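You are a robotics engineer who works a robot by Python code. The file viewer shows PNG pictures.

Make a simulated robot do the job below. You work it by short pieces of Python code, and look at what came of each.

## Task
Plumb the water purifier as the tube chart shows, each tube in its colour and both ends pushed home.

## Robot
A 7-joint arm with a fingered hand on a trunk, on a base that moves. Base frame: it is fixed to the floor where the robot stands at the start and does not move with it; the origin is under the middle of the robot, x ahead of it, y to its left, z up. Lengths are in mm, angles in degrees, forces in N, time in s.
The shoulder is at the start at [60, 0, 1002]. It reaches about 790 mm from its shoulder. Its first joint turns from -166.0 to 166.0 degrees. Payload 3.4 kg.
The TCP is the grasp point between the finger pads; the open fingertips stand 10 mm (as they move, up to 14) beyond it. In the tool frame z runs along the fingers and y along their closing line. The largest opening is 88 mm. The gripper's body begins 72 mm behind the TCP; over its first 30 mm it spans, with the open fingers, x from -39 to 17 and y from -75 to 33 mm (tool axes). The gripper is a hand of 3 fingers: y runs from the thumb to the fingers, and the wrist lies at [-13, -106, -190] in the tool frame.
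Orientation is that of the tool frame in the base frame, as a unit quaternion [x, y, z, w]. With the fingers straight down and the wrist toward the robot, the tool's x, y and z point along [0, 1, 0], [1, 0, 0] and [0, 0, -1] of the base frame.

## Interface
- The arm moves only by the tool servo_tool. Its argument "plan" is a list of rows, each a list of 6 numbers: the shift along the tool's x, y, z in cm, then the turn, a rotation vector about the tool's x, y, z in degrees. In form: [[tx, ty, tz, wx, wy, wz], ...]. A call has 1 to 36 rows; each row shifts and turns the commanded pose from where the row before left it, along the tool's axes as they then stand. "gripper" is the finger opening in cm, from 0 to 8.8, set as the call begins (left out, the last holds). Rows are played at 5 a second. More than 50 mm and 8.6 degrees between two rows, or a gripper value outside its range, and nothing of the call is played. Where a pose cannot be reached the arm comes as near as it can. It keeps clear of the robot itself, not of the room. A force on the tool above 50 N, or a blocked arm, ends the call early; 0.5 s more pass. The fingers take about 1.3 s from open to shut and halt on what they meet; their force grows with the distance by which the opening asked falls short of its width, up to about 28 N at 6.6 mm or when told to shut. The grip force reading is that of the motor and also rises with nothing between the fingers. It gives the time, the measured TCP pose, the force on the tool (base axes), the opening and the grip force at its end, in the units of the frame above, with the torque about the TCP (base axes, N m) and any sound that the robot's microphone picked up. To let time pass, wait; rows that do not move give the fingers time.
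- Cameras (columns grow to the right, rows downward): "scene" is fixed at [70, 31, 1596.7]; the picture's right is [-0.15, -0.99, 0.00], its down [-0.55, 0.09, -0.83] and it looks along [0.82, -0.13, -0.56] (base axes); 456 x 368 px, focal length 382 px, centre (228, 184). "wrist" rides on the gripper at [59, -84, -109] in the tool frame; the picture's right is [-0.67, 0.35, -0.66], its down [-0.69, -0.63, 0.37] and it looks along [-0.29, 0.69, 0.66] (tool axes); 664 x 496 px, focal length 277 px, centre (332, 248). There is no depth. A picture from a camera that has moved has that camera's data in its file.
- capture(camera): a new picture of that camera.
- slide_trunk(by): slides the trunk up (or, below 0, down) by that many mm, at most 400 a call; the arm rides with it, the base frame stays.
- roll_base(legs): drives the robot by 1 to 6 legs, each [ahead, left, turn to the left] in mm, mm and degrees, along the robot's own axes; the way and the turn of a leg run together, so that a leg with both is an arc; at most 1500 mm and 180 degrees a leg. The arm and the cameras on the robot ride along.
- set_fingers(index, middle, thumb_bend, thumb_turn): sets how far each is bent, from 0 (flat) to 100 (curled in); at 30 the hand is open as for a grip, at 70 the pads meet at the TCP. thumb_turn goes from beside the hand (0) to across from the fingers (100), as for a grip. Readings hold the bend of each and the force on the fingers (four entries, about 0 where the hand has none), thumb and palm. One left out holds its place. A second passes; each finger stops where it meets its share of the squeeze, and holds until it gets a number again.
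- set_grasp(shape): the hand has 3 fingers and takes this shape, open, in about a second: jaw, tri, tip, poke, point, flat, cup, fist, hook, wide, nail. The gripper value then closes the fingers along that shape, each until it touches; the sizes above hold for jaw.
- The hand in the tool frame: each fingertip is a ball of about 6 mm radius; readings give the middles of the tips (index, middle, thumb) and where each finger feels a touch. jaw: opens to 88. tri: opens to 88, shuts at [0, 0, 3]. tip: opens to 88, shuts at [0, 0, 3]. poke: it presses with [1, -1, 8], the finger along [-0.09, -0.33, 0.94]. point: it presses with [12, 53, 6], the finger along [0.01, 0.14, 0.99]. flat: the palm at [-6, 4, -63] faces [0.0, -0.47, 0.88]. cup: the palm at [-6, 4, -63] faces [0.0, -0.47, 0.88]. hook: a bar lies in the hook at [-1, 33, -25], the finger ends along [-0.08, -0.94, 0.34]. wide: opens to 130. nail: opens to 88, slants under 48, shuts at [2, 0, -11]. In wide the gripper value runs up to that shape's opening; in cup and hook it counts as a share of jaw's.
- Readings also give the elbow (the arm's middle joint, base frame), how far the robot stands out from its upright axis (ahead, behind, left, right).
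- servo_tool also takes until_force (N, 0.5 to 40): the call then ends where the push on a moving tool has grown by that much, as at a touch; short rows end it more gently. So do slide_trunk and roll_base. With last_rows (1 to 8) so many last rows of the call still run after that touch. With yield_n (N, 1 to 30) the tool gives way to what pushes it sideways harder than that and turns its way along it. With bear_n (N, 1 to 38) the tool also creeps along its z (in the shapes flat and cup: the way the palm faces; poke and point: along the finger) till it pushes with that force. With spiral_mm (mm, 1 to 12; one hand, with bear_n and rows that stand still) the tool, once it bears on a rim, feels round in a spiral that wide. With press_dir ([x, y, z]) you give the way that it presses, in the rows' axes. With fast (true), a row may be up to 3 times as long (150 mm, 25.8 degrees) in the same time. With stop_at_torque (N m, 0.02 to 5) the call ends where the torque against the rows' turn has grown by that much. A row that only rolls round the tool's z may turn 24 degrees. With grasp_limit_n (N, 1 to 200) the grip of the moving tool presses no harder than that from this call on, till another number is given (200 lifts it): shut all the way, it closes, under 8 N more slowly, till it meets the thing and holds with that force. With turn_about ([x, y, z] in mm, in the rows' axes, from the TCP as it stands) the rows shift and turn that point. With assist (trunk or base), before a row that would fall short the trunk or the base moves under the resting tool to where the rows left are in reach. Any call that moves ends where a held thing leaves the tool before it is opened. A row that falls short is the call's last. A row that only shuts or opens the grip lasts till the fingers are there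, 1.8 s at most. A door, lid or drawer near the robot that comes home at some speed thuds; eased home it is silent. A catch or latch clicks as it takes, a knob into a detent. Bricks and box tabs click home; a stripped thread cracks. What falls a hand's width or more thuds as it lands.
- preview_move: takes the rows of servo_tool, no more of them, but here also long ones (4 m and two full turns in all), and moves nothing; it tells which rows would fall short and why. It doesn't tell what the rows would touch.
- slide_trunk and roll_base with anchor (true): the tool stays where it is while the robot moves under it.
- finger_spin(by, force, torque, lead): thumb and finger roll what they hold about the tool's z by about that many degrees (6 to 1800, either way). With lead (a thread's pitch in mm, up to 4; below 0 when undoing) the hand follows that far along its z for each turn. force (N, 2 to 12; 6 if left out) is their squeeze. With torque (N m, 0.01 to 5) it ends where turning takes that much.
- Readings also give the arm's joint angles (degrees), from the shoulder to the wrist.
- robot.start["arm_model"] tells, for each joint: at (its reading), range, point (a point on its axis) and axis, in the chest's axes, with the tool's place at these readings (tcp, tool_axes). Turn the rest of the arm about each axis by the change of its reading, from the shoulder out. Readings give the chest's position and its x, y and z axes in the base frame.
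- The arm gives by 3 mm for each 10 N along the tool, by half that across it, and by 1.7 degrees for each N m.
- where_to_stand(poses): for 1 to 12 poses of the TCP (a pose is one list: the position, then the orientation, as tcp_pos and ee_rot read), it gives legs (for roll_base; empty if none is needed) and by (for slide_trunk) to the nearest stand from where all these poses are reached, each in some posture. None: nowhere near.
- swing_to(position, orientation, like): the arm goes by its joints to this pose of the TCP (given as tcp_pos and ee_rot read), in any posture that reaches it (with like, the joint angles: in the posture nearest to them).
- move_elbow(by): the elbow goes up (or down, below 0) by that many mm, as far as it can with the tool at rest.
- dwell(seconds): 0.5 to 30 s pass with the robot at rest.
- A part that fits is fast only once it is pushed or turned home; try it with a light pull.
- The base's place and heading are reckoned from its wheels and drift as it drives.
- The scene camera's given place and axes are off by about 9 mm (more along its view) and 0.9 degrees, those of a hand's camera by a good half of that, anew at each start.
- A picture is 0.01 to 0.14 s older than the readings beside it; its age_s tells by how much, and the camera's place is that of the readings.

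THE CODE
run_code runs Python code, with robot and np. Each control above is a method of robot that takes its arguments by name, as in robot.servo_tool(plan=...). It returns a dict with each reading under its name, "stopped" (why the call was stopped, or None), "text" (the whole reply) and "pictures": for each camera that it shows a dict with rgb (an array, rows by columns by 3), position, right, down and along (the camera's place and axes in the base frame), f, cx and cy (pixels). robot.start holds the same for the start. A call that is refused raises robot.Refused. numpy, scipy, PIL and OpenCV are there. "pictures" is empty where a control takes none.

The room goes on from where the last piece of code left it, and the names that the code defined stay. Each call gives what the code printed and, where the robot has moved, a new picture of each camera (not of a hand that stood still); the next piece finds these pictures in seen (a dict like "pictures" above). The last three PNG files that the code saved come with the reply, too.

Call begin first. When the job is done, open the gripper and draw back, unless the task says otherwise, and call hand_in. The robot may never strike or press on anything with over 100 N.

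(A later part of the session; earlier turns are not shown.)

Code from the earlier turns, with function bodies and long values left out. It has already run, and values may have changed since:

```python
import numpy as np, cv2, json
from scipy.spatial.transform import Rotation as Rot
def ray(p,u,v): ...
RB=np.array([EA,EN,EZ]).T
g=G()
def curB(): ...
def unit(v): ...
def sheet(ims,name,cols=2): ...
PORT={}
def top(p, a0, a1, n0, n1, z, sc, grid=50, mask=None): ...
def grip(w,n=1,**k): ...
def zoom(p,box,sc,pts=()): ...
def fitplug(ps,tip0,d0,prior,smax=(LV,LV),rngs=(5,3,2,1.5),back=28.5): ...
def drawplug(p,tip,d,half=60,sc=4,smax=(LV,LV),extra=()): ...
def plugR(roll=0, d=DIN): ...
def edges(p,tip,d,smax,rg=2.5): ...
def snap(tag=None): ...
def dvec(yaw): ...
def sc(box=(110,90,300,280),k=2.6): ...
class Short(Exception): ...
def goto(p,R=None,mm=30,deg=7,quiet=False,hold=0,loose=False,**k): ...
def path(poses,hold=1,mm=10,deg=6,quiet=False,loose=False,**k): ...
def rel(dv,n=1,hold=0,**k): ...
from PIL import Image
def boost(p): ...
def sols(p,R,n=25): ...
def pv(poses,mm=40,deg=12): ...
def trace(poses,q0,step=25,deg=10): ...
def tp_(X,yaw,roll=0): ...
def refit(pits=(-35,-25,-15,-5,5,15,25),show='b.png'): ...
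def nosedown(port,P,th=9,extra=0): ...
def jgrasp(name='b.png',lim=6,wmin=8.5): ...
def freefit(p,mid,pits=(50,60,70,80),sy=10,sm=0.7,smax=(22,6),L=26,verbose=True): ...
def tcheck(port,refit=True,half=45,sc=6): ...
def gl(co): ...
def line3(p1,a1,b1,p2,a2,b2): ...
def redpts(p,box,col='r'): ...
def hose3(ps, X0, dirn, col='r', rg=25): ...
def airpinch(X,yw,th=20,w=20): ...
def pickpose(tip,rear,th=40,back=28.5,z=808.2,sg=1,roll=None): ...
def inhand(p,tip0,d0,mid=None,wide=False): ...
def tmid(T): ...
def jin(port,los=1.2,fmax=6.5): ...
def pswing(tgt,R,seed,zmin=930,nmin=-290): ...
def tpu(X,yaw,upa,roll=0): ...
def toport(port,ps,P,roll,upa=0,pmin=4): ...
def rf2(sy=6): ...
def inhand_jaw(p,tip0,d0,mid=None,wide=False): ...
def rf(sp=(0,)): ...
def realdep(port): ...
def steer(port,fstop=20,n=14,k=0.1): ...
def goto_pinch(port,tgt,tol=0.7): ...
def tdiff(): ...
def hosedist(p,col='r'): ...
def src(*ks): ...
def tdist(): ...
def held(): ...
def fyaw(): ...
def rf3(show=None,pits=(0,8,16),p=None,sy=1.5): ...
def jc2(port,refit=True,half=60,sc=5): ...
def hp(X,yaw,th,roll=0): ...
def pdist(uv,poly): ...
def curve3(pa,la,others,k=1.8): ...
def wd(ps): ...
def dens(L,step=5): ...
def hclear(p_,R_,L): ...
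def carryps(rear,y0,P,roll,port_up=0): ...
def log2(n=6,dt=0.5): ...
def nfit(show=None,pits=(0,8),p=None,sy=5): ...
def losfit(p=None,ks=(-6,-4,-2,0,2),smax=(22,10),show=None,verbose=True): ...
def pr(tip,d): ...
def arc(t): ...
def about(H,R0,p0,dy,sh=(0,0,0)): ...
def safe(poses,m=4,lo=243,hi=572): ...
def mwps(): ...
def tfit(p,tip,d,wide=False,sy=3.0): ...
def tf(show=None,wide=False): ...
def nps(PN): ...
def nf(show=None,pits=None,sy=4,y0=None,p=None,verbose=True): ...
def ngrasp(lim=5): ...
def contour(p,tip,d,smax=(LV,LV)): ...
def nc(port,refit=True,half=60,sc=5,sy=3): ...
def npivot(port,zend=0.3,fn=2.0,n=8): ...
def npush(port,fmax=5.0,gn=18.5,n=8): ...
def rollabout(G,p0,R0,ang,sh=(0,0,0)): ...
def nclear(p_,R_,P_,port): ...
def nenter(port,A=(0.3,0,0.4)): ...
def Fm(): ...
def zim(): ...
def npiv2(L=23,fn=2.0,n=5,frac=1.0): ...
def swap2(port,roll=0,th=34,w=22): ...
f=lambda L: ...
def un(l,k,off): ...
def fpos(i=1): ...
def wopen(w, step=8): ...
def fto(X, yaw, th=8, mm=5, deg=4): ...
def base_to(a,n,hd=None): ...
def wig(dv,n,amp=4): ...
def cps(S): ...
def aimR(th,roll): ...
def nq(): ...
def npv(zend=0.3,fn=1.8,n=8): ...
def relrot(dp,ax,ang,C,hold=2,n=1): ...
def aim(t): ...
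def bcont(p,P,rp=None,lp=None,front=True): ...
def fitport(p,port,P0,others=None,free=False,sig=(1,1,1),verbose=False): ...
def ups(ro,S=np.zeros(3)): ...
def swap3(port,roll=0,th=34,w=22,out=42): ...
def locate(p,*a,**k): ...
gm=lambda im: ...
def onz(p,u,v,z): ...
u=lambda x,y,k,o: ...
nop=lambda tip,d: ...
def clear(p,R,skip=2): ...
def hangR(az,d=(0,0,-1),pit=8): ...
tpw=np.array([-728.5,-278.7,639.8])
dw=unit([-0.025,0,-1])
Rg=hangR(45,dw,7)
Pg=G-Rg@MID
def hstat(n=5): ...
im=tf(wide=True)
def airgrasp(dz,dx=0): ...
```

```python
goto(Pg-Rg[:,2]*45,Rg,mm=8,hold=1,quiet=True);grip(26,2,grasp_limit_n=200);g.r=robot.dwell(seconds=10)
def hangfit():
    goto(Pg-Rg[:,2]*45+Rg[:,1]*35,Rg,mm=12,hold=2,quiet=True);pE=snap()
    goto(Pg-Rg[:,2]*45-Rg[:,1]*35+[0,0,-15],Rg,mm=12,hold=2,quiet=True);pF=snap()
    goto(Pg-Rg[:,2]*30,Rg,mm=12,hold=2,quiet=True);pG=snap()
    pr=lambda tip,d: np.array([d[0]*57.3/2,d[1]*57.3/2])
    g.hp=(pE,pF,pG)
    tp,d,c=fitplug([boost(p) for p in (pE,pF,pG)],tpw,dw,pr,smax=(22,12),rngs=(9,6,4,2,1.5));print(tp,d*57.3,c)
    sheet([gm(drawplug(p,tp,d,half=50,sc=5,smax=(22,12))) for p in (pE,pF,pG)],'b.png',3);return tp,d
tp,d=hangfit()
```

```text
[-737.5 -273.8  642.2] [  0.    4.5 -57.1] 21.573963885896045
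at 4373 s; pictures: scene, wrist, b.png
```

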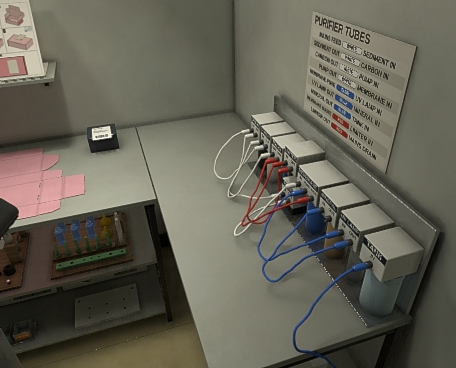

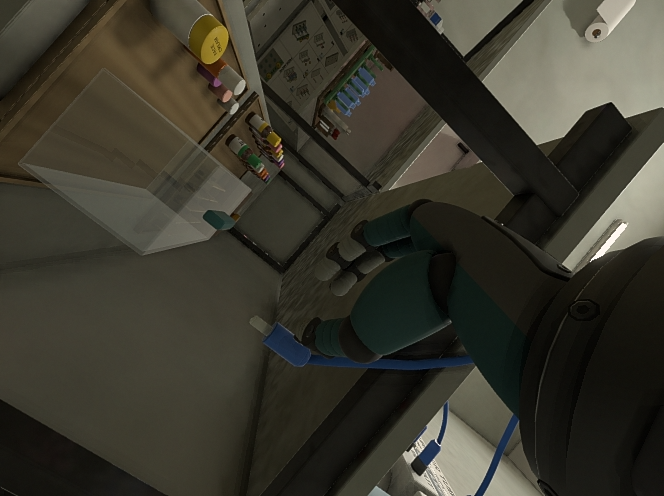

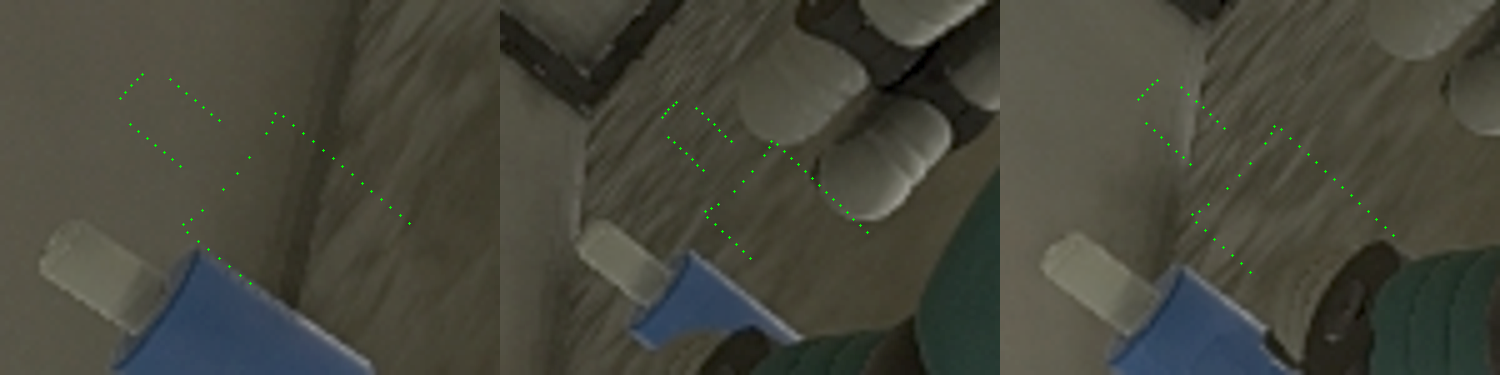

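```python
pE,pF,pG=g.hp;o,dr=ray(pG,254,320);best=[]
pr=lambda tip,d: np.array([d[0]*57.3/2,d[1]*57.3/2])
bs=[boost(p) for p in g.hp]
for s in np.arange(135,185,5):
    t0=o+dr*s
    tp,d,c=fitplug(bs,t0,[0,0,-1],pr,smax=(22,12),rngs=(4,2,1.5))
    c+=sum(np.sum(1-np.clip(edges(p,tp,d,(22,12),rg=0.8)[1]/30,0,1)) for p in bs);best.append((c,tp,d))
best.sort(key=lambda x:x[0]);print([(round(c),tp.round(1).tolist()) for c,tp,d in best[:4]]);c,tp,d=best[0];print(d*57.3)
sheet([gm(drawplug(p,tp,d,half=50,sc=5,smax=(22,12))) for p in g.hp],'b.png',3)
```

```text
[(55, [-730.7, -297.5, 646.9]), (57, [-730.4, -297.7, 647.1]), (64, [-735.1, -296.3, 646.1]), (68, [-738.2, -295.0, 645.6])]
[  0.4  -1.5 -57.3]
at 4373 s; pictures: b.png
```

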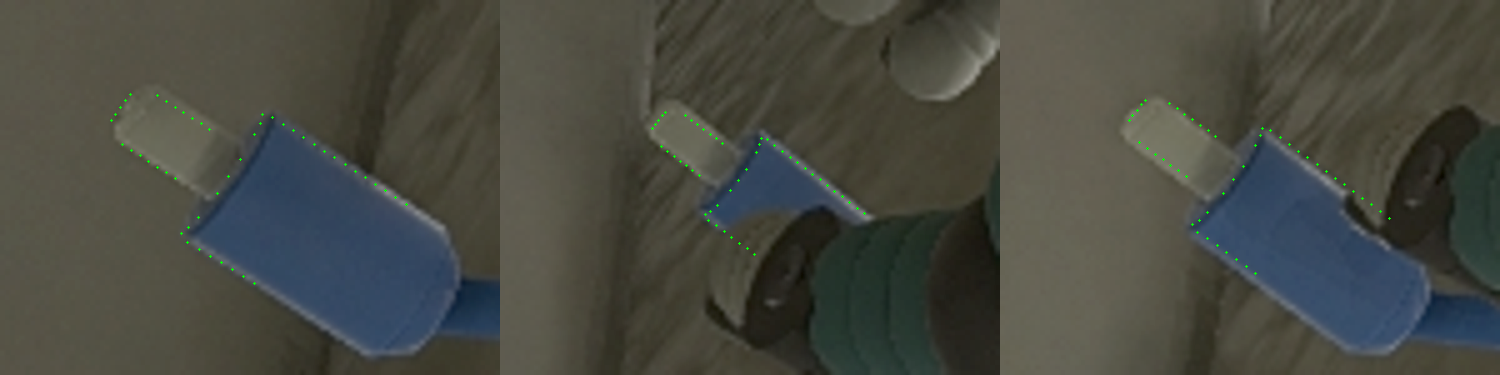

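```python
tpw=tp.copy();dw=unit([0,0,-1]);Rg=hangR(45,dw,7);MID=np.array([0,0.2,3.1]);Pg=tpw-dw*25.5-Rg@MID
tp,d=hangfit();tpw=tp.copy();dw=unit(0.5*d+0.5*np.array([0,0,-1]));Rg=hangR(45,dw,7);Pg=tpw-dw*25.5-Rg@MID
goto(Pg-Rg[:,2]*14,Rg,mm=6,hold=2,quiet=True)
goto(Pg,Rg,mm=4,hold=3,quiet=True)
def hangchk():
    p=snap();t,R=p['tool']
    t1,d1,c=fitplug([boost(p)],tpw,dw,lambda tip,d:np.concatenate([(tip-tpw)/1.5,(d-dw)*57.3/3]),smax=(20,6),rngs=(3,2,1.5))
    print('in tool',R.T@(t1-t),R.T@d1*57.3,c,'axis at x=0',R.T@(t1-d1*25.5-t),'nominal',R.T@(tpw-dw*25.5-t),g.r['fingertips'])
    Image.fromarray(gm(drawplug(p,t1,d1,half=60,sc=6,smax=(20,6)))).save('a.png')
hangchk()
```

```text
[-732.1 -296.8  646.3] [ -0.   -1.1 -57.3] 35.174489185009975
in tool [25.5 -0.1  7.5] [56.8  0.9  7.8] 9.546912869129295 axis at x=0 [ 0.3 -0.5  4.1] nominal [-0.4  0.1  4.2] [[6.6, 19.2, 3.0], [-7.2, 18.8, 3.6], [0.3, -19.6, 1.8]]
at 4380 s; pictures: scene, wrist, b.png, a.png
```

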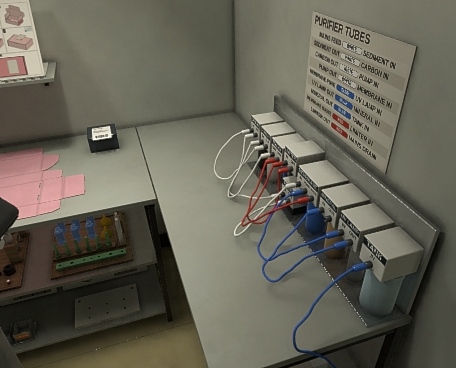

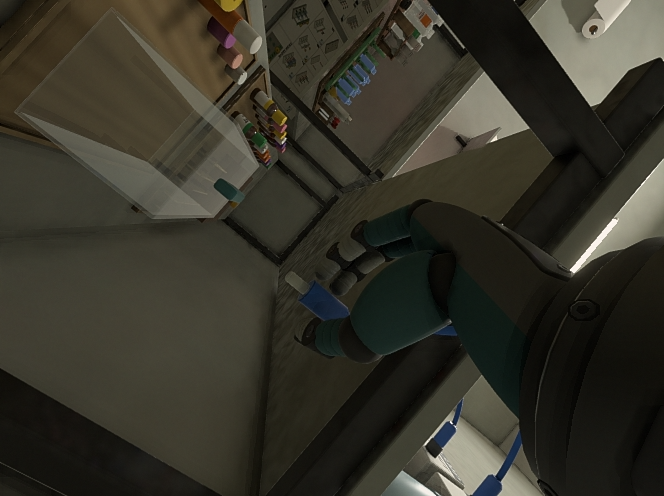

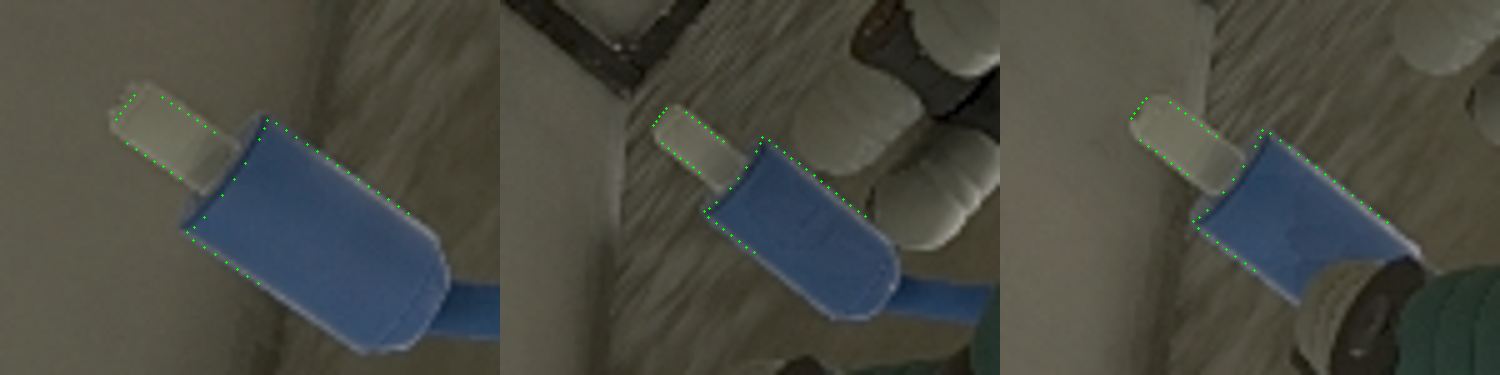

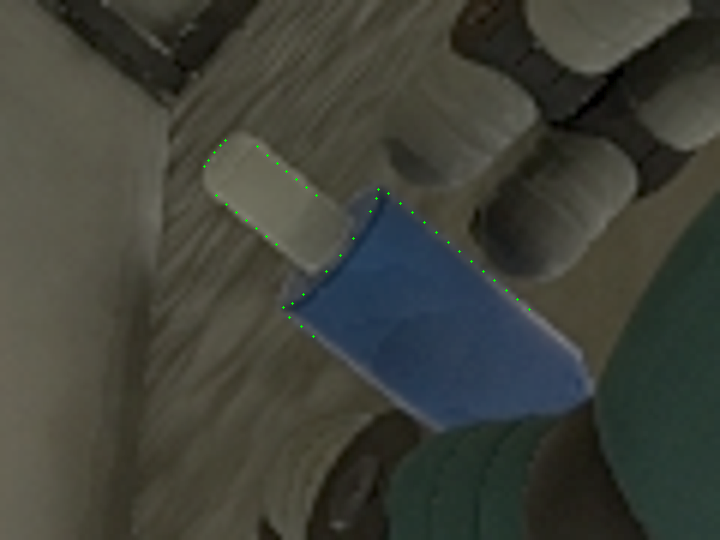

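```python
def hstat(n=5):
    T=[];F=[]
    for i in range(n):
        g.r=robot.dwell(seconds=0.5);t=g.r.get('touch')
        if t and t[0] and t[1] and t[2]: T.append(t[:3])
        F.append(g.r['fingertips'])
    F=np.mean(F,0);T=np.mean(T,0) if T else None
    print('tips',F.round(1).tolist(),'touch',None if T is None else T.round(1).tolist(),'td',round((F[0,1]+F[1,1])/2-F[2,1],1),'w',g.r['gripper_width'],g.r['finger forces'][:5]);return T,F
rel(Rg@np.array([0,-0.3,2.2]),1,3);hangchk()
grip(0,6,grasp_limit_n=7.5)
for i in range(3): T,F=hstat(4)
if T is not None:
    g.jmid=((T[0]+T[1])/2+T[2])/2;print(g.jmid)
    g.tip=np.array([25.2,-2,4.5]);g.dir=unit([1,-0.08,0.1])
    im=tf(wide=True);Image.fromarray(gm(im)).save('a.png')
```

```text
in tool [25.5 -0.7  4.5] [56.8  0.1  7.7] 9.503474939590843 axis at x=0 [ 0.3 -0.8  1. ] nominal [-1.7 -0.4  1.3] [[6.6, 19.2, 3.0], [-7.2, 18.8, 3.6], [0.3, -19.6, 1.8]]
tips [[7.1, 8.9, 3.1], [-7.1, 10.2, 4.2], [-0.1, -13.3, 3.7]] touch [[7.0, 6.4, 3.2], [-7.4, 6.2, 2.9], [-0.2, -9.0, 3.3]] td 22.8 w 9.1 [3.8, 3.9, 0.0, 0.1, 7.6]
tips [[7.1, 8.9, 3.1], [-7.1, 10.2, 4.2], [-0.1, -13.3, 3.7]] touch [[6.8, 6.2, 3.0], [-6.8, 6.1, 2.9], [0.2, -9.3, 2.6]] td 22.8 w 9.1 [3.8, 4.0, 0.1, 0.1, 7.6]
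tips [[7.1, 8.9, 3.1], [-7.1, 10.2, 4.2], [-0.1, -13.3, 3.7]] touch [[7.2, 6.1, 3.0], [-7.0, 6.2, 2.9], [0.1, -9.2, 3.0]] td 22.8 w 9.1 [3.8, 3.9, 0.1, 0.1, 7.5]
[ 0.1 -1.5  3. ]
tf [24.1 -3.9  3.4] pitch 0.2 yaw -4.7 fyaw -5.2 c 10.0 td 22.9 w 9.1 [3.8, 3.9, 0.1, 0.1, 7.5] t 4389.2
at 4389 s; pictures: scene, wrist, a.png
```

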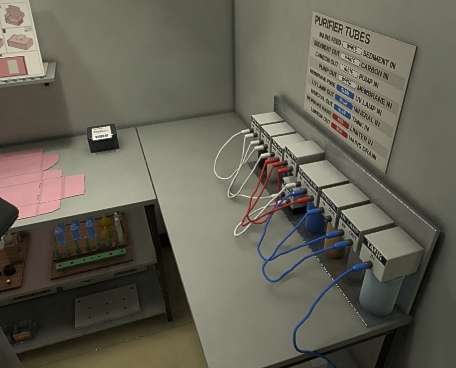

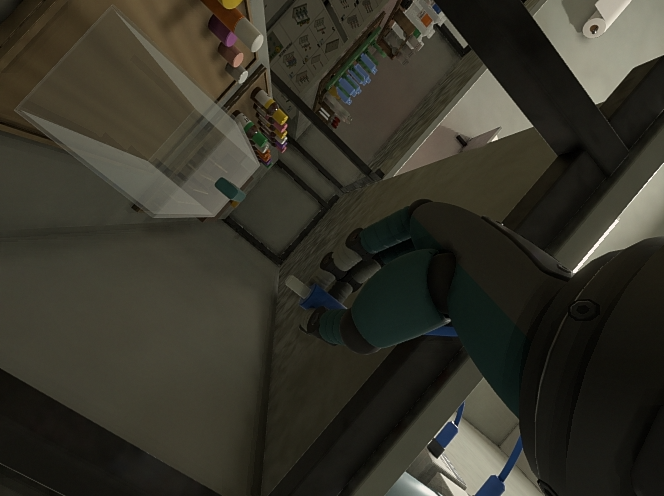

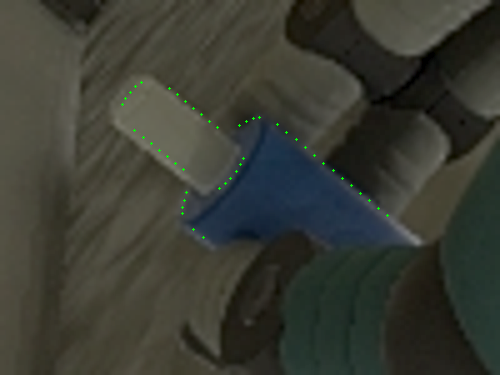

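```python
p0,Rs=curB();Re=plugR(10,dvec(0));rv=Rot.from_matrix(Rs.T@Re).as_rotvec();print(np.degrees(np.linalg.norm(rv)))
RS_=lambda t:Rs@Rot.from_rotvec(rv*t).as_matrix()
for t,X in ((0,(-775,-275,680)),(0.25,(-790,-265,760)),(0.5,(-790,-255,840)),(0.75,(-790,-245,920)),(1,(-780,-240,990))):
    R=RS_(t);print(t,'d',(R@g.dir).round(2).tolist(),'z',R[:,2].round(2).tolist(),'y',R[:,1].round(2).tolist(),clear(X,R),np.array(X)+R@[-13,-106,-190])
```

```text
136.50938896733837
0 d [-0.14, 0.01, -0.99] z [0.7, -0.7, -0.11] y [0.7, 0.71, -0.01] (50.5, 6, 'table') [-982.4 -218.3  715.5]
0.25 d [-0.45, -0.29, -0.85] z [0.86, -0.4, -0.32] y [0.29, 0.89, -0.35] (59.4, 2, 'table') [-977.9 -279.7  869.4]
0.5 d [-0.53, -0.63, -0.57] z [0.79, -0.13, -0.59] y [-0.25, 0.81, -0.52] (99.7, 6, 'table') [-907.  -308.4 1016. ]
0.75 d [-0.36, -0.9, -0.25] z [0.54, 0.02, -0.84] y [-0.73, 0.51, -0.45] (97.8, 13, 0) [-809.  -291.  1132.2]
1 d [0.0, -1.0, -0.0] z [0.17, -0.0, -0.98] y [-0.98, 0.08, -0.17] (109.2, 13, 0) [-707.8 -235.  1195.6]
at 4389 s; pictures: none, as the robot has not moved
```

```python
def stage(t,X,up_=0):
    ps=[(np.array(X,float),RS_(t))];path(safe(ps),mm=8,deg=4,hold=1,quiet=True)
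    if up_: g.r=robot.slide_trunk(by=up_,until_force=6)
    print(curB()[0],'F',np.array(g.r['force'])@RB,'td',tdist(),g.r['gripper_width'],g.r['finger forces'][:5],g.r['stopped'],g.r['joint angles'])
    if not held(): raise Short('lost')
stage(0,(-775,-280,680));stage(0.25,(-790,-265,690),90);im1=gm(tf())
stage(0.5,(-790,-255,780),90);im2=gm(tf());sheet([im1,im2],'a.png',2)
```

```text
[-775.6 -280.2  681.4] F [-0.1 -0.5  0.4] td 22.8 9.0 [3.5, 4.0, 0.1, 0.0, 7.6] None [60.8, 110.6, 95.0, 80.2, 152.3, -64.6, 7.5]
[-789.8 -267.5  778.2] F [ 0.1 -0.4  0. ] td 23.6 6.9 [3.8, 4.2, 0.0, 0.0, 7.8] None [47.2, 94.2, 94.5, 61.6, 146.4, -90.7, -4.2]
tf [24.5 -4.6  4.4] pitch 2.5 yaw -5.5 fyaw 0.4 c 12.7 td 23.6 w 6.9 [3.8, 4.2, 0.0, 0.0, 7.8] t 4399.1
[-791.5 -254.6  871.5] F [ 0.5 -0.4 -0.5] td 23.9 8.5 [4.0, 3.9, 0.0, 0.0, 7.8] None [34.3, 83.7, 91.0, 52.1, 131.3, -106.3, -19.5]
tf [24.2 -2.9  4.6] pitch 3.1 yaw -2.0 fyaw 2.3 c 8.8 td 23.9 w 8.5 [4.0, 3.9, 0.0, 0.0, 7.8] t 4407.7
at 4408 s; pictures: scene, wrist, a.png
```

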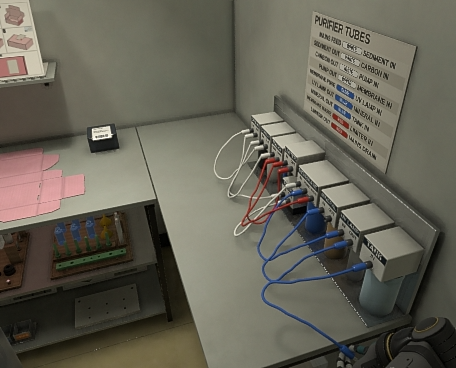

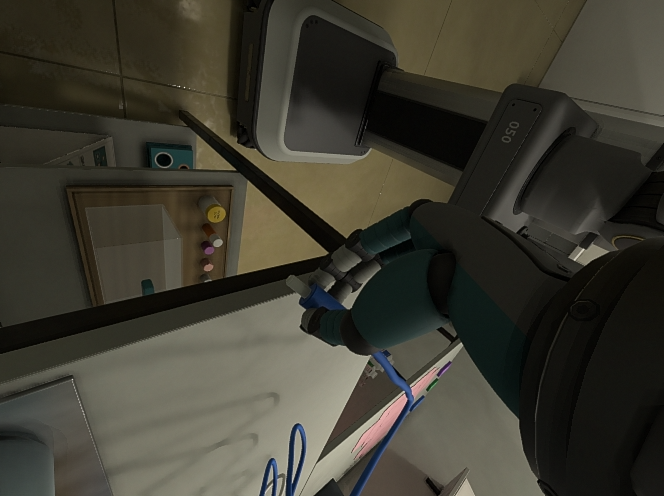

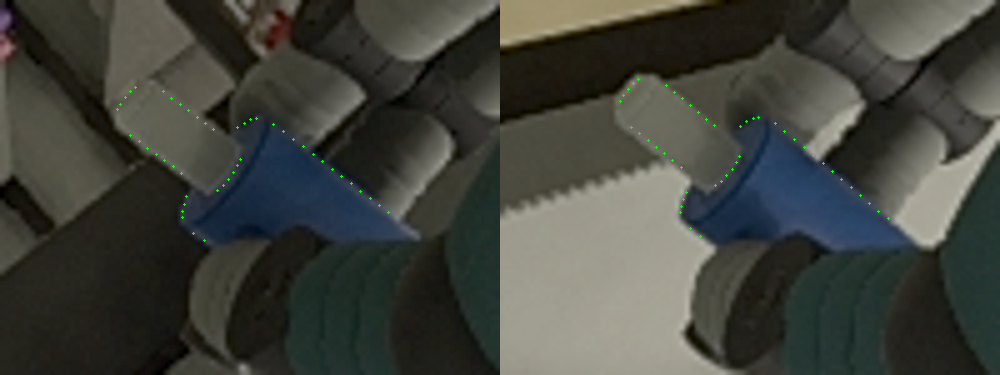

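```python
pv([(np.array((-775,-235,880.)),RS_(0.75))])
stage(0.75,(-775,-235,880),115);im1=gm(tf())
stage(1,(-730,-220,1020));im2=gm(tf());sheet([im1,im2],'a.png',2)
Image.fromarray(sc((200,170,456,368),3.5)).save('b.png')
```

```text
every row is in reach
fingertips at the last pose, as now bent (base frame): [[487.0, -246.0, 870.0], [491.0, -233.0, 875.0], [507.0, -248.0, 885.0]]
[-772.9 -232.   994. ] F [ 0.2 -0.3 -0.5] td 22.0 7.7 [4.2, 3.8, 0.1, 0.0, 7.8] None [27.9, 68.0, 78.0, 63.7, 124.8, -105.5, -30.4]
tf [24.1 -4.1  2.6] pitch -2.8 yaw -3.5 fyaw -5.5 c 8.1 td 22.0 w 7.7 [4.2, 3.8, 0.1, 0.0, 7.8] t 4418.2
[-730.8 -220.1 1020.5] F [-0.5 -0.1  0.5] td 21.9 8.5 [5.2, 2.9, 0.0, 0.1, 8.1] None [14.1, 54.1, 66.9, 73.4, 115.3, -103.9, -37.7]
tf [24.2 -2.9  1. ] pitch -7.7 yaw -1.8 fyaw -7.2 c 11.1 td 21.9 w 8.5 [5.2, 2.9, 0.0, 0.1, 8.1] t 4420.8
at 4421 s; pictures: scene, wrist, a.png, b.png
```

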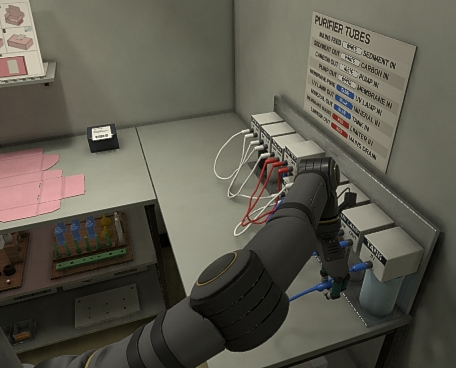

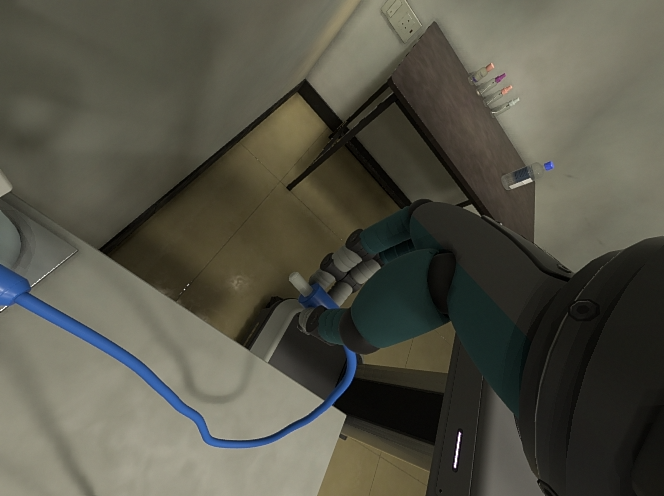

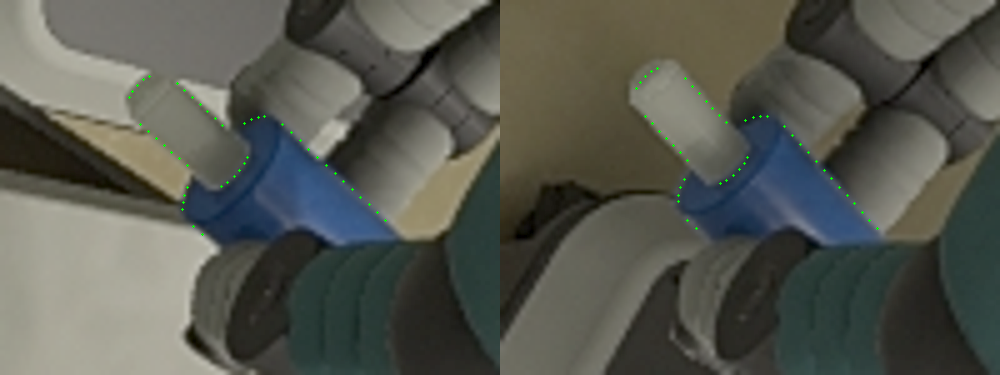

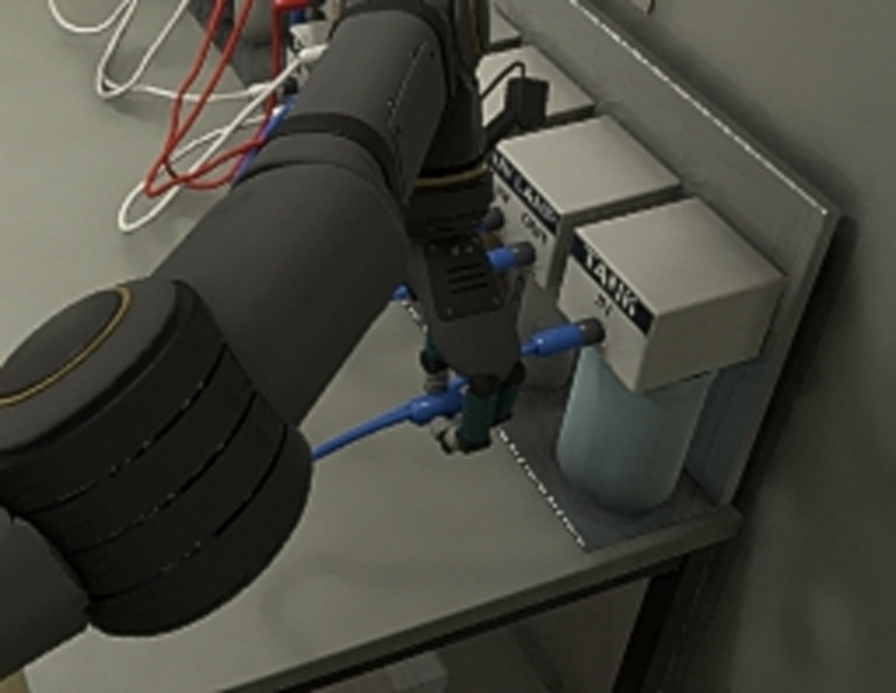

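```python
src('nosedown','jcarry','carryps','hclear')
tip0,dir0=g.tip.copy(),g.dir.copy();P=PORT['No'];print(PORT['No'],PORT['Ni'],PORT['Ui'])
for pit in (0,-8,-14,-20):
    g.dir=unit([np.cos(np.radians(pit)),-0.04,np.sin(np.radians(pit))]);g.tip=g.jmid+g.dir*24.3
    print(pit,[(ro,clear(*tpu(P+[0,-8,0],0,0,ro),skip=0)) for ro in (0,10,20,30)])
g.tip,g.dir=tip0,dir0
```

```text
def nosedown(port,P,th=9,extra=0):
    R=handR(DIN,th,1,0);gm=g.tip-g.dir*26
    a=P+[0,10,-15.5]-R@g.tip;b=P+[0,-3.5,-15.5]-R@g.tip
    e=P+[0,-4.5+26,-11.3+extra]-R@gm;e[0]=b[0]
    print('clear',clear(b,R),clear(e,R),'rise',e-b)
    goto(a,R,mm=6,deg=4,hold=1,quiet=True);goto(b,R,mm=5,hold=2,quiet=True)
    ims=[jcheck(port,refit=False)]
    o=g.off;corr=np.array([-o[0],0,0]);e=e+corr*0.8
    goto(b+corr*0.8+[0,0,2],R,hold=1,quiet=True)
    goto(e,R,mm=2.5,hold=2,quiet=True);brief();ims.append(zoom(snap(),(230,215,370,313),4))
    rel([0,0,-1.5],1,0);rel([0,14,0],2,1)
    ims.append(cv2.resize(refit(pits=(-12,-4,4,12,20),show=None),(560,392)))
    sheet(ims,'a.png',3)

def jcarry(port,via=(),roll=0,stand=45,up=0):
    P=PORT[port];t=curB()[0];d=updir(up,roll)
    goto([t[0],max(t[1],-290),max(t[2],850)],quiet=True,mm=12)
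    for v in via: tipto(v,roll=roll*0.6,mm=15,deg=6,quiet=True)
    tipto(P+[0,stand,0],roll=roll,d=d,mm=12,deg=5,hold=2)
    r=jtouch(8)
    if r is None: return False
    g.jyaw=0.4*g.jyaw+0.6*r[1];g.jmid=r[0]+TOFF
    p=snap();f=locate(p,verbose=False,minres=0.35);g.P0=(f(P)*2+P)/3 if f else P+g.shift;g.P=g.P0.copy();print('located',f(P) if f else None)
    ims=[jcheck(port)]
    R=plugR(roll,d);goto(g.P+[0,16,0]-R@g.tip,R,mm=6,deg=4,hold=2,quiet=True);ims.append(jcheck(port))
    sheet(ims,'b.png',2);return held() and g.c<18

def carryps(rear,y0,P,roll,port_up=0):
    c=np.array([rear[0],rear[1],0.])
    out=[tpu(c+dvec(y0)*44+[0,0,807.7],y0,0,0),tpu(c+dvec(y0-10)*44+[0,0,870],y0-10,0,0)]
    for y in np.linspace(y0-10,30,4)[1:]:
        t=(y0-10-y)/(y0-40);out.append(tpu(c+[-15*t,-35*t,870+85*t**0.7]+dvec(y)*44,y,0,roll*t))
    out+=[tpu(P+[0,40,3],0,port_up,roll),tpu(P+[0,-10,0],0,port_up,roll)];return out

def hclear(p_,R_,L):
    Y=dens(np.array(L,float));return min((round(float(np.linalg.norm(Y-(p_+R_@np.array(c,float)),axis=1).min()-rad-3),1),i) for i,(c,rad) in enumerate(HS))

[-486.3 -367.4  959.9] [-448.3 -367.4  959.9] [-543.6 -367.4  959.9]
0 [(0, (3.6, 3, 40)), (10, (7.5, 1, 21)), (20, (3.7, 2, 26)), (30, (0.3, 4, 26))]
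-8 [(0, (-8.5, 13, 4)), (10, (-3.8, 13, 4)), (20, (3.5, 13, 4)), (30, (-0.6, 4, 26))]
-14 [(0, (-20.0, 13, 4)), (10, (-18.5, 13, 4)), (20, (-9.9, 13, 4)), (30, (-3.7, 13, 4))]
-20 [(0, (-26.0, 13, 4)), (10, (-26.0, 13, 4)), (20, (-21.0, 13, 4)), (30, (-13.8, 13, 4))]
at 4421 s; pictures: none, as the robot has not moved
```

```python
g.r=robot.roll_base(legs=[base_to(-780,255)],anchor=True);print(g.r['stopped'],curB()[0],tdist())
if not held(): raise Short('lost')
g.r=robot.roll_base(legs=[base_to(-535,235)]);print(g.r['stopped'],curB()[0],tdist(),np.array(g.r['force'])@RB,g.r['joint angles'])
im1=gm(tf());Image.fromarray(im1).save('a.png');Image.fromarray(sc((200,170,456,368),3.5)).save('b.png')
```

```text
None [-729.3 -218.8 1022.2] 22.5
None [-486.1 -235.  1022.5] 23.1 [ 0.2  0.4 -0.1] [34.6, 44.8, 73.0, 94.1, 119.3, -96.5, -38.2]
tf [22.7 -4.7 -5.6] pitch -23.0 yaw -4.8 fyaw -3.0 c 11.6 td 23.1 w 9.2 [3.5, 4.0, 0.0, 0.0, 7.6] t 4425.6
at 4428 s; pictures: scene, wrist, a.png, b.png
```

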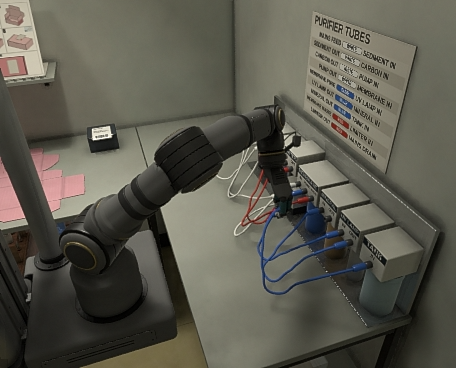

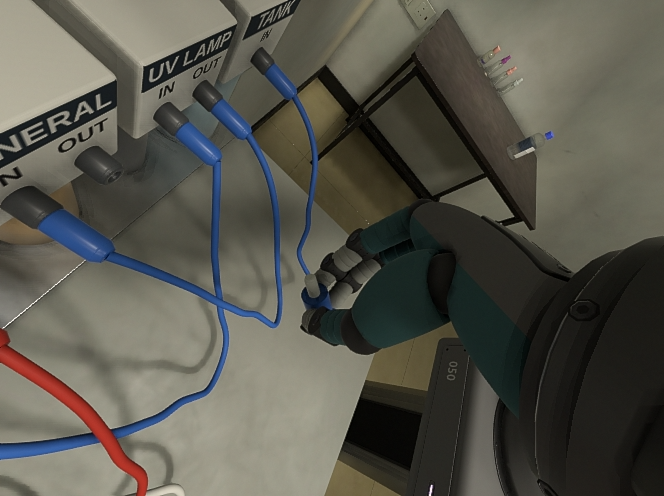

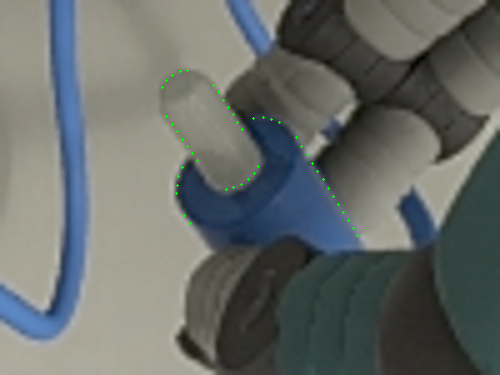

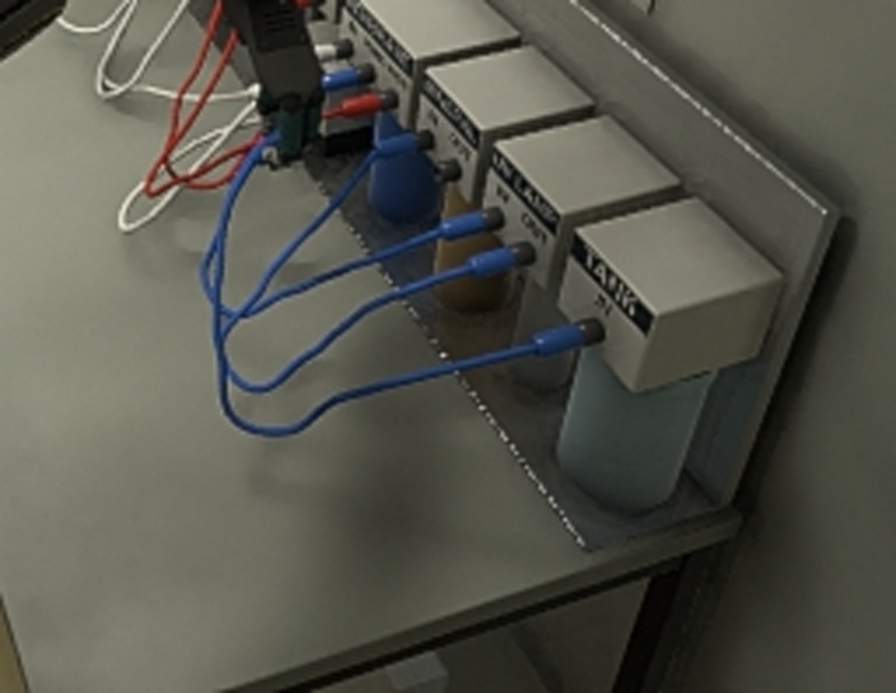

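```python
im1=gm(tf());p=snap();f=locate(p,minres=0.35,rng=10);print(f(PORT['No']) if f else None)
print(fitport(p,'No',PORT['No']+[-4,1,0],others=['Ni','Ui'],sig=(4,4,2)))
g.r=robot.dwell(seconds=1.0);im2=gm(tf());print(g.r.get('touch'),g.r['fingertips']);sheet([im1,im2],'a.png',2)
```

```text
tf [ 20.7  -5.1 -10.9] pitch -38.2 yaw -5.0 fyaw -3.0 c 12.9 td 23.1 w 9.2 [3.5, 4.0, 0.0, 0.0, 7.6] t 4425.6
locate 3 feat; cost 3.1 shift [-5.6  0.1  0.1] rot [ 0.  -0.1 -0.6]
[-492.3 -366.6  959.9]
(array([-492.4, -366.4,  959. ]), array([-2.1,  0. , -0.9,  0.1,  0. ]), np.float64(14.886012403755604))
tf [ 17.7  -1.3 -15.4] pitch -46.0 yaw 0.8 fyaw 3.7 c 23.9 td 22.5 w 8.6 [3.0, 1.9, 0.0, 0.0, 5.0] t 4428.6
[[7.0, 5.8, 2.6], [-5.9, 6.3, 6.2], [0.3, -8.1, 2.8]] [[7.8, 10.1, 3.9], [-7.5, 9.1, 3.2], [0.0, -12.9, 2.1]]
at 4429 s; pictures: scene, wrist, a.png
```

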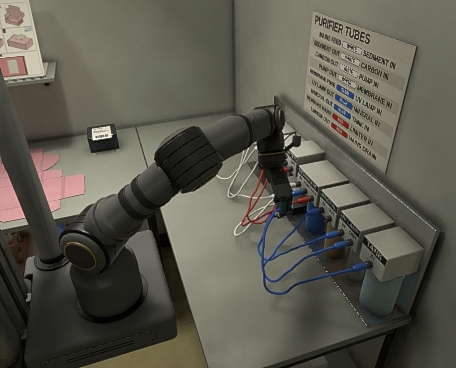

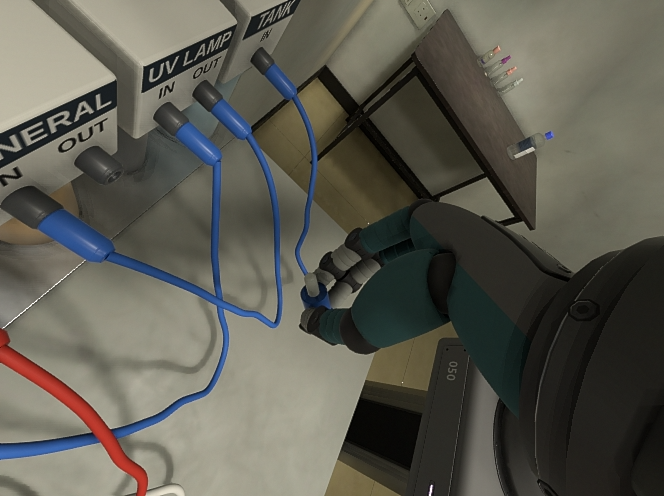

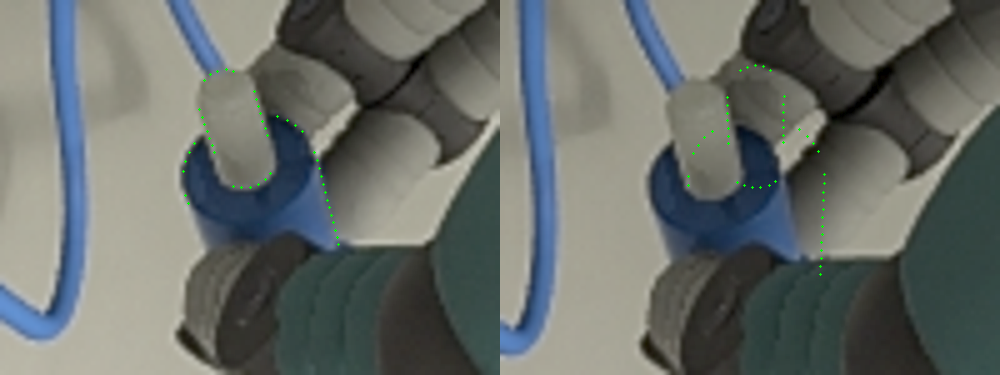

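```python
ps=[hp((-545,-150,985),15,-5),hp((-600,-130,900),30,-8),hp((-600,-133,832),30,-8)]
print(wd(ps));safe(ps)
path(ps,mm=40,deg=8,hold=1,quiet=True,grasp_limit_n=4)
print(held(),tdist(),g.r.get('touch'),g.r['finger forces'])
p=snap();Image.fromarray(gm(zoom(p,(250,235,390,345),5))).save('a.png')
```

```text
[325, 268, 283]
False 15.7 None [0.1, 0.0, 0.0, 0.0, 0.0, 0.1]
at 4432 s; pictures: scene, wrist, a.png
```

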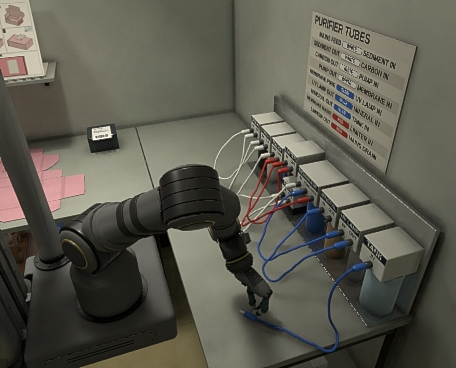

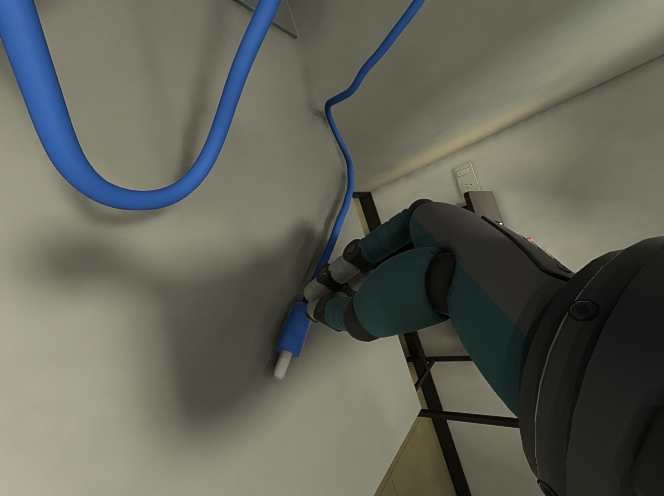

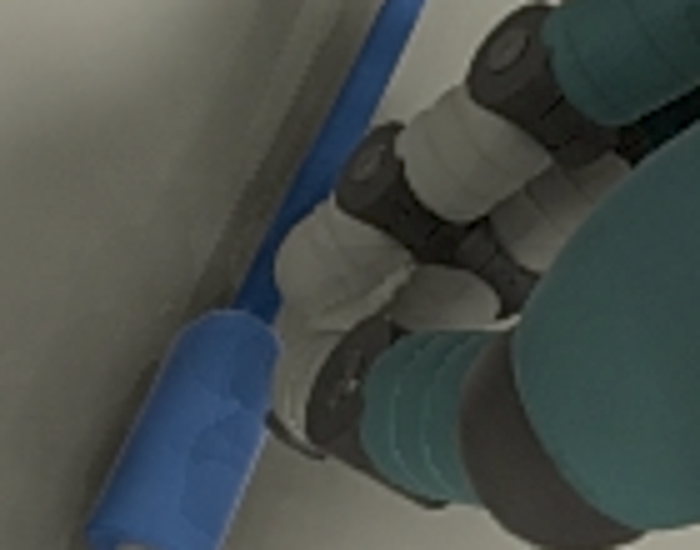

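```python
print(g.r['text'][-200:])
try: rel([0,0,45],3,1)
except Short as e: print('short');rel([0,0,40],3,1)
grip(26,2,grasp_limit_n=200);g.r=robot.dwell(seconds=2)
p=snap();pH=p
Image.fromarray(top(p,-740,-500,-290,-50,807,4,grid=20)).save('a.png')
```

```text
, heading: [647.4, 257.8, -80.6]
stands out: [409.0, 276.0, 270.0, 273.0]
chest position: [648.5, 260.2, 1106.4]
chest axes: [[0.1669, -0.986, 0.0003], [0.986, 0.1669, -0.0003], [0.0003, 0.0003, 1.0]]
t 4435.8 B [-599.4 -131.4  833.9] F [ 0.1 -0.3 -0.2] w 0.0 ff 4.0 q [ 49.  51.  55. 136.  76. -72. -39.] STOP:stopped in row 2: the held thing left the tool; the commanded pose is now the measured one
short
at 4443 s; pictures: scene, wrist, a.png
```

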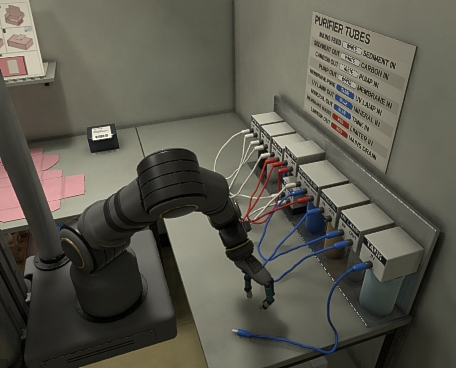

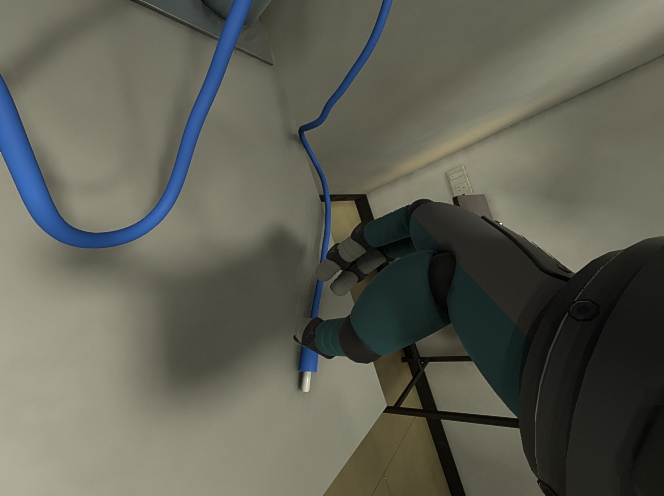

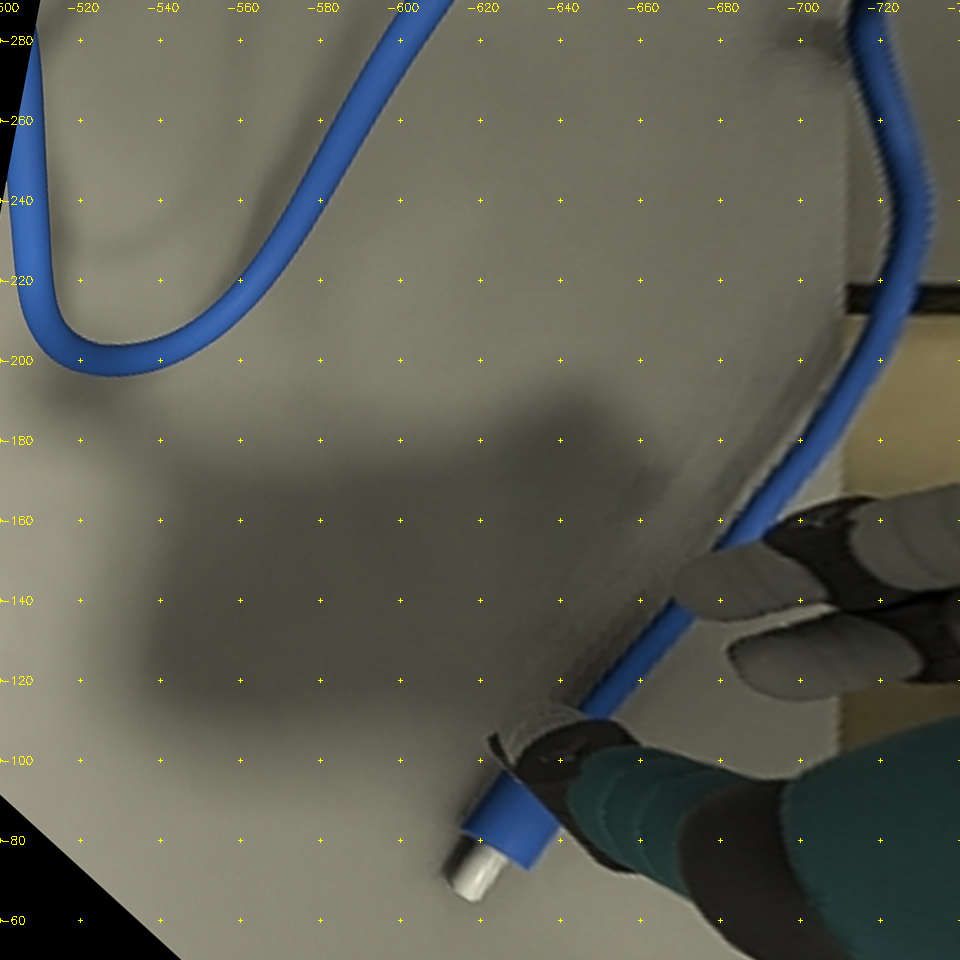

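```python
rel([25,0,30],3,1);ims=[]
for i in range(2):
    p=snap();ims.append(top(p,-740,-560,-200,-20,807,3.5,grid=20))
    if i==0: g.r=robot.dwell(seconds=8)
sheet(ims,'a.png',2)
```

```text
at 4456 s; pictures: scene, wrist, a.png
```

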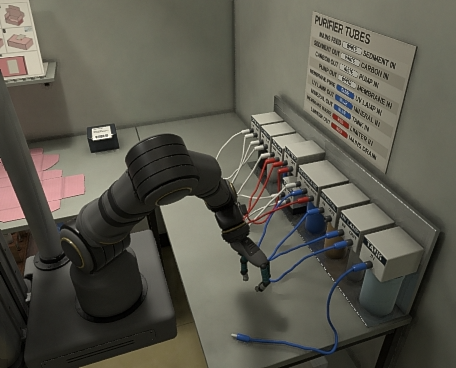

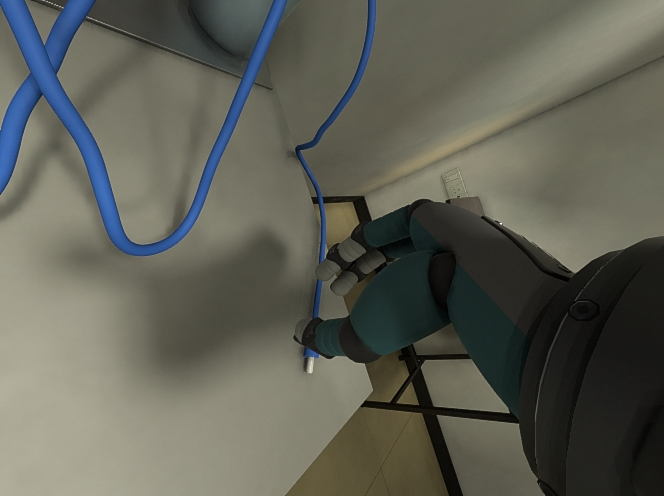

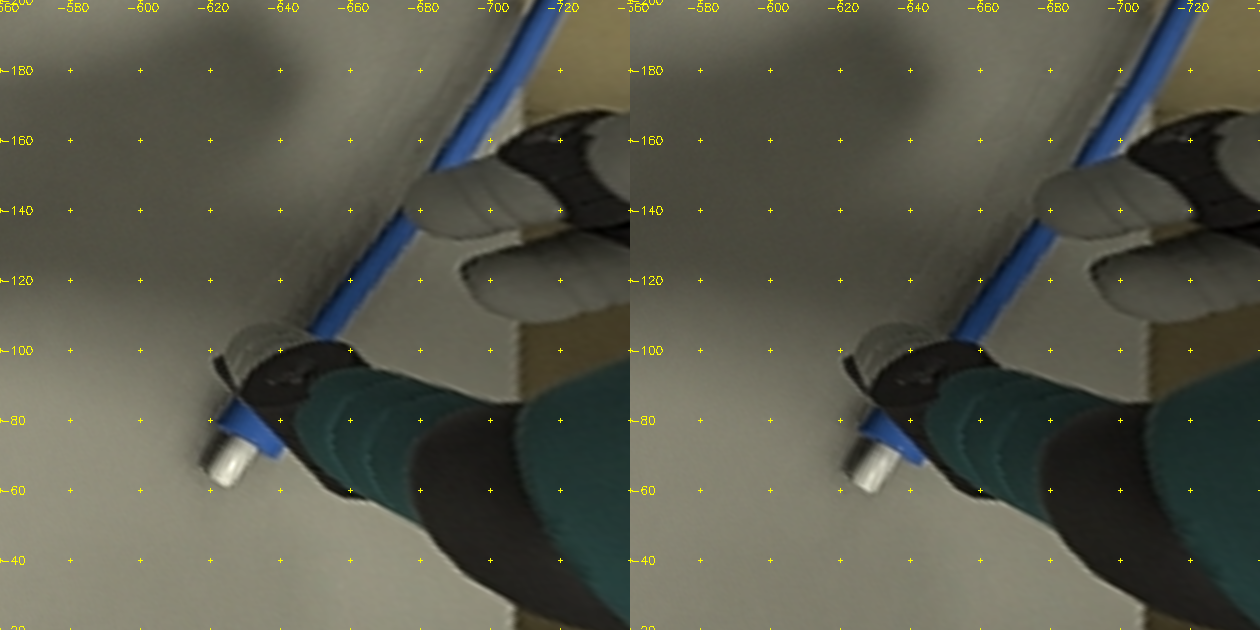

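```python
goto(curB()[0]+[0,0,70],quiet=True)
g.r=robot.roll_base(legs=[base_to(-560,268)],anchor=True);print(g.r['stopped'],curB()[0])
PN_=np.array([-492.3,-366.5,959.5])
tipE=np.array([-630,-60,807.7]);y0=146;rearE=tipE-dvec(y0)*42
g.tip=np.array([25.3,-2.5,7.5]);g.dir=unit([np.cos(np.radians(10)),-0.06,np.sin(np.radians(10))])
def route(rear,y0,P,roll=10):
    c=np.array([rear[0],rear[1],807.7]);T=c+dvec(y0)*42
    return [tpu(T,y0,0,0),tpu(T+[0,0,25],y0-5,0,0),tpu((-560,-90,880),110,0,0),tpu((-510,-150,930),70,0,4),tpu((-490,-240,972),28,0,8),tpu(P+[0,50,8],0,3,roll),tpu(P+[0,11,1],0,3,roll),tpu(P+[0,-9,0],0,0,roll)]
ps=route(rearE,y0,PN_);print(wd(ps),[clear(*x)[0] for x in ps]);print(g.proll)
for q,pts in sols(*ps[0],n=30):
    Q,e,m,dq=trace(ps,q)
    if e<3: print(q,'->',Q[-1].round(0),round(e,1),m.round(0).min(),round(dq),'elbow',pts[3].round(0))
```

```text
None [-572.2 -133.2  971.9]
[347, 331, 245, 250, 376, 475, 512, 541] [36.5, 61.5, 108.8, 143.0, 97.3, 41.3, 6.5, 4.1]
-2
at 4460 s; pictures: scene, wrist
```

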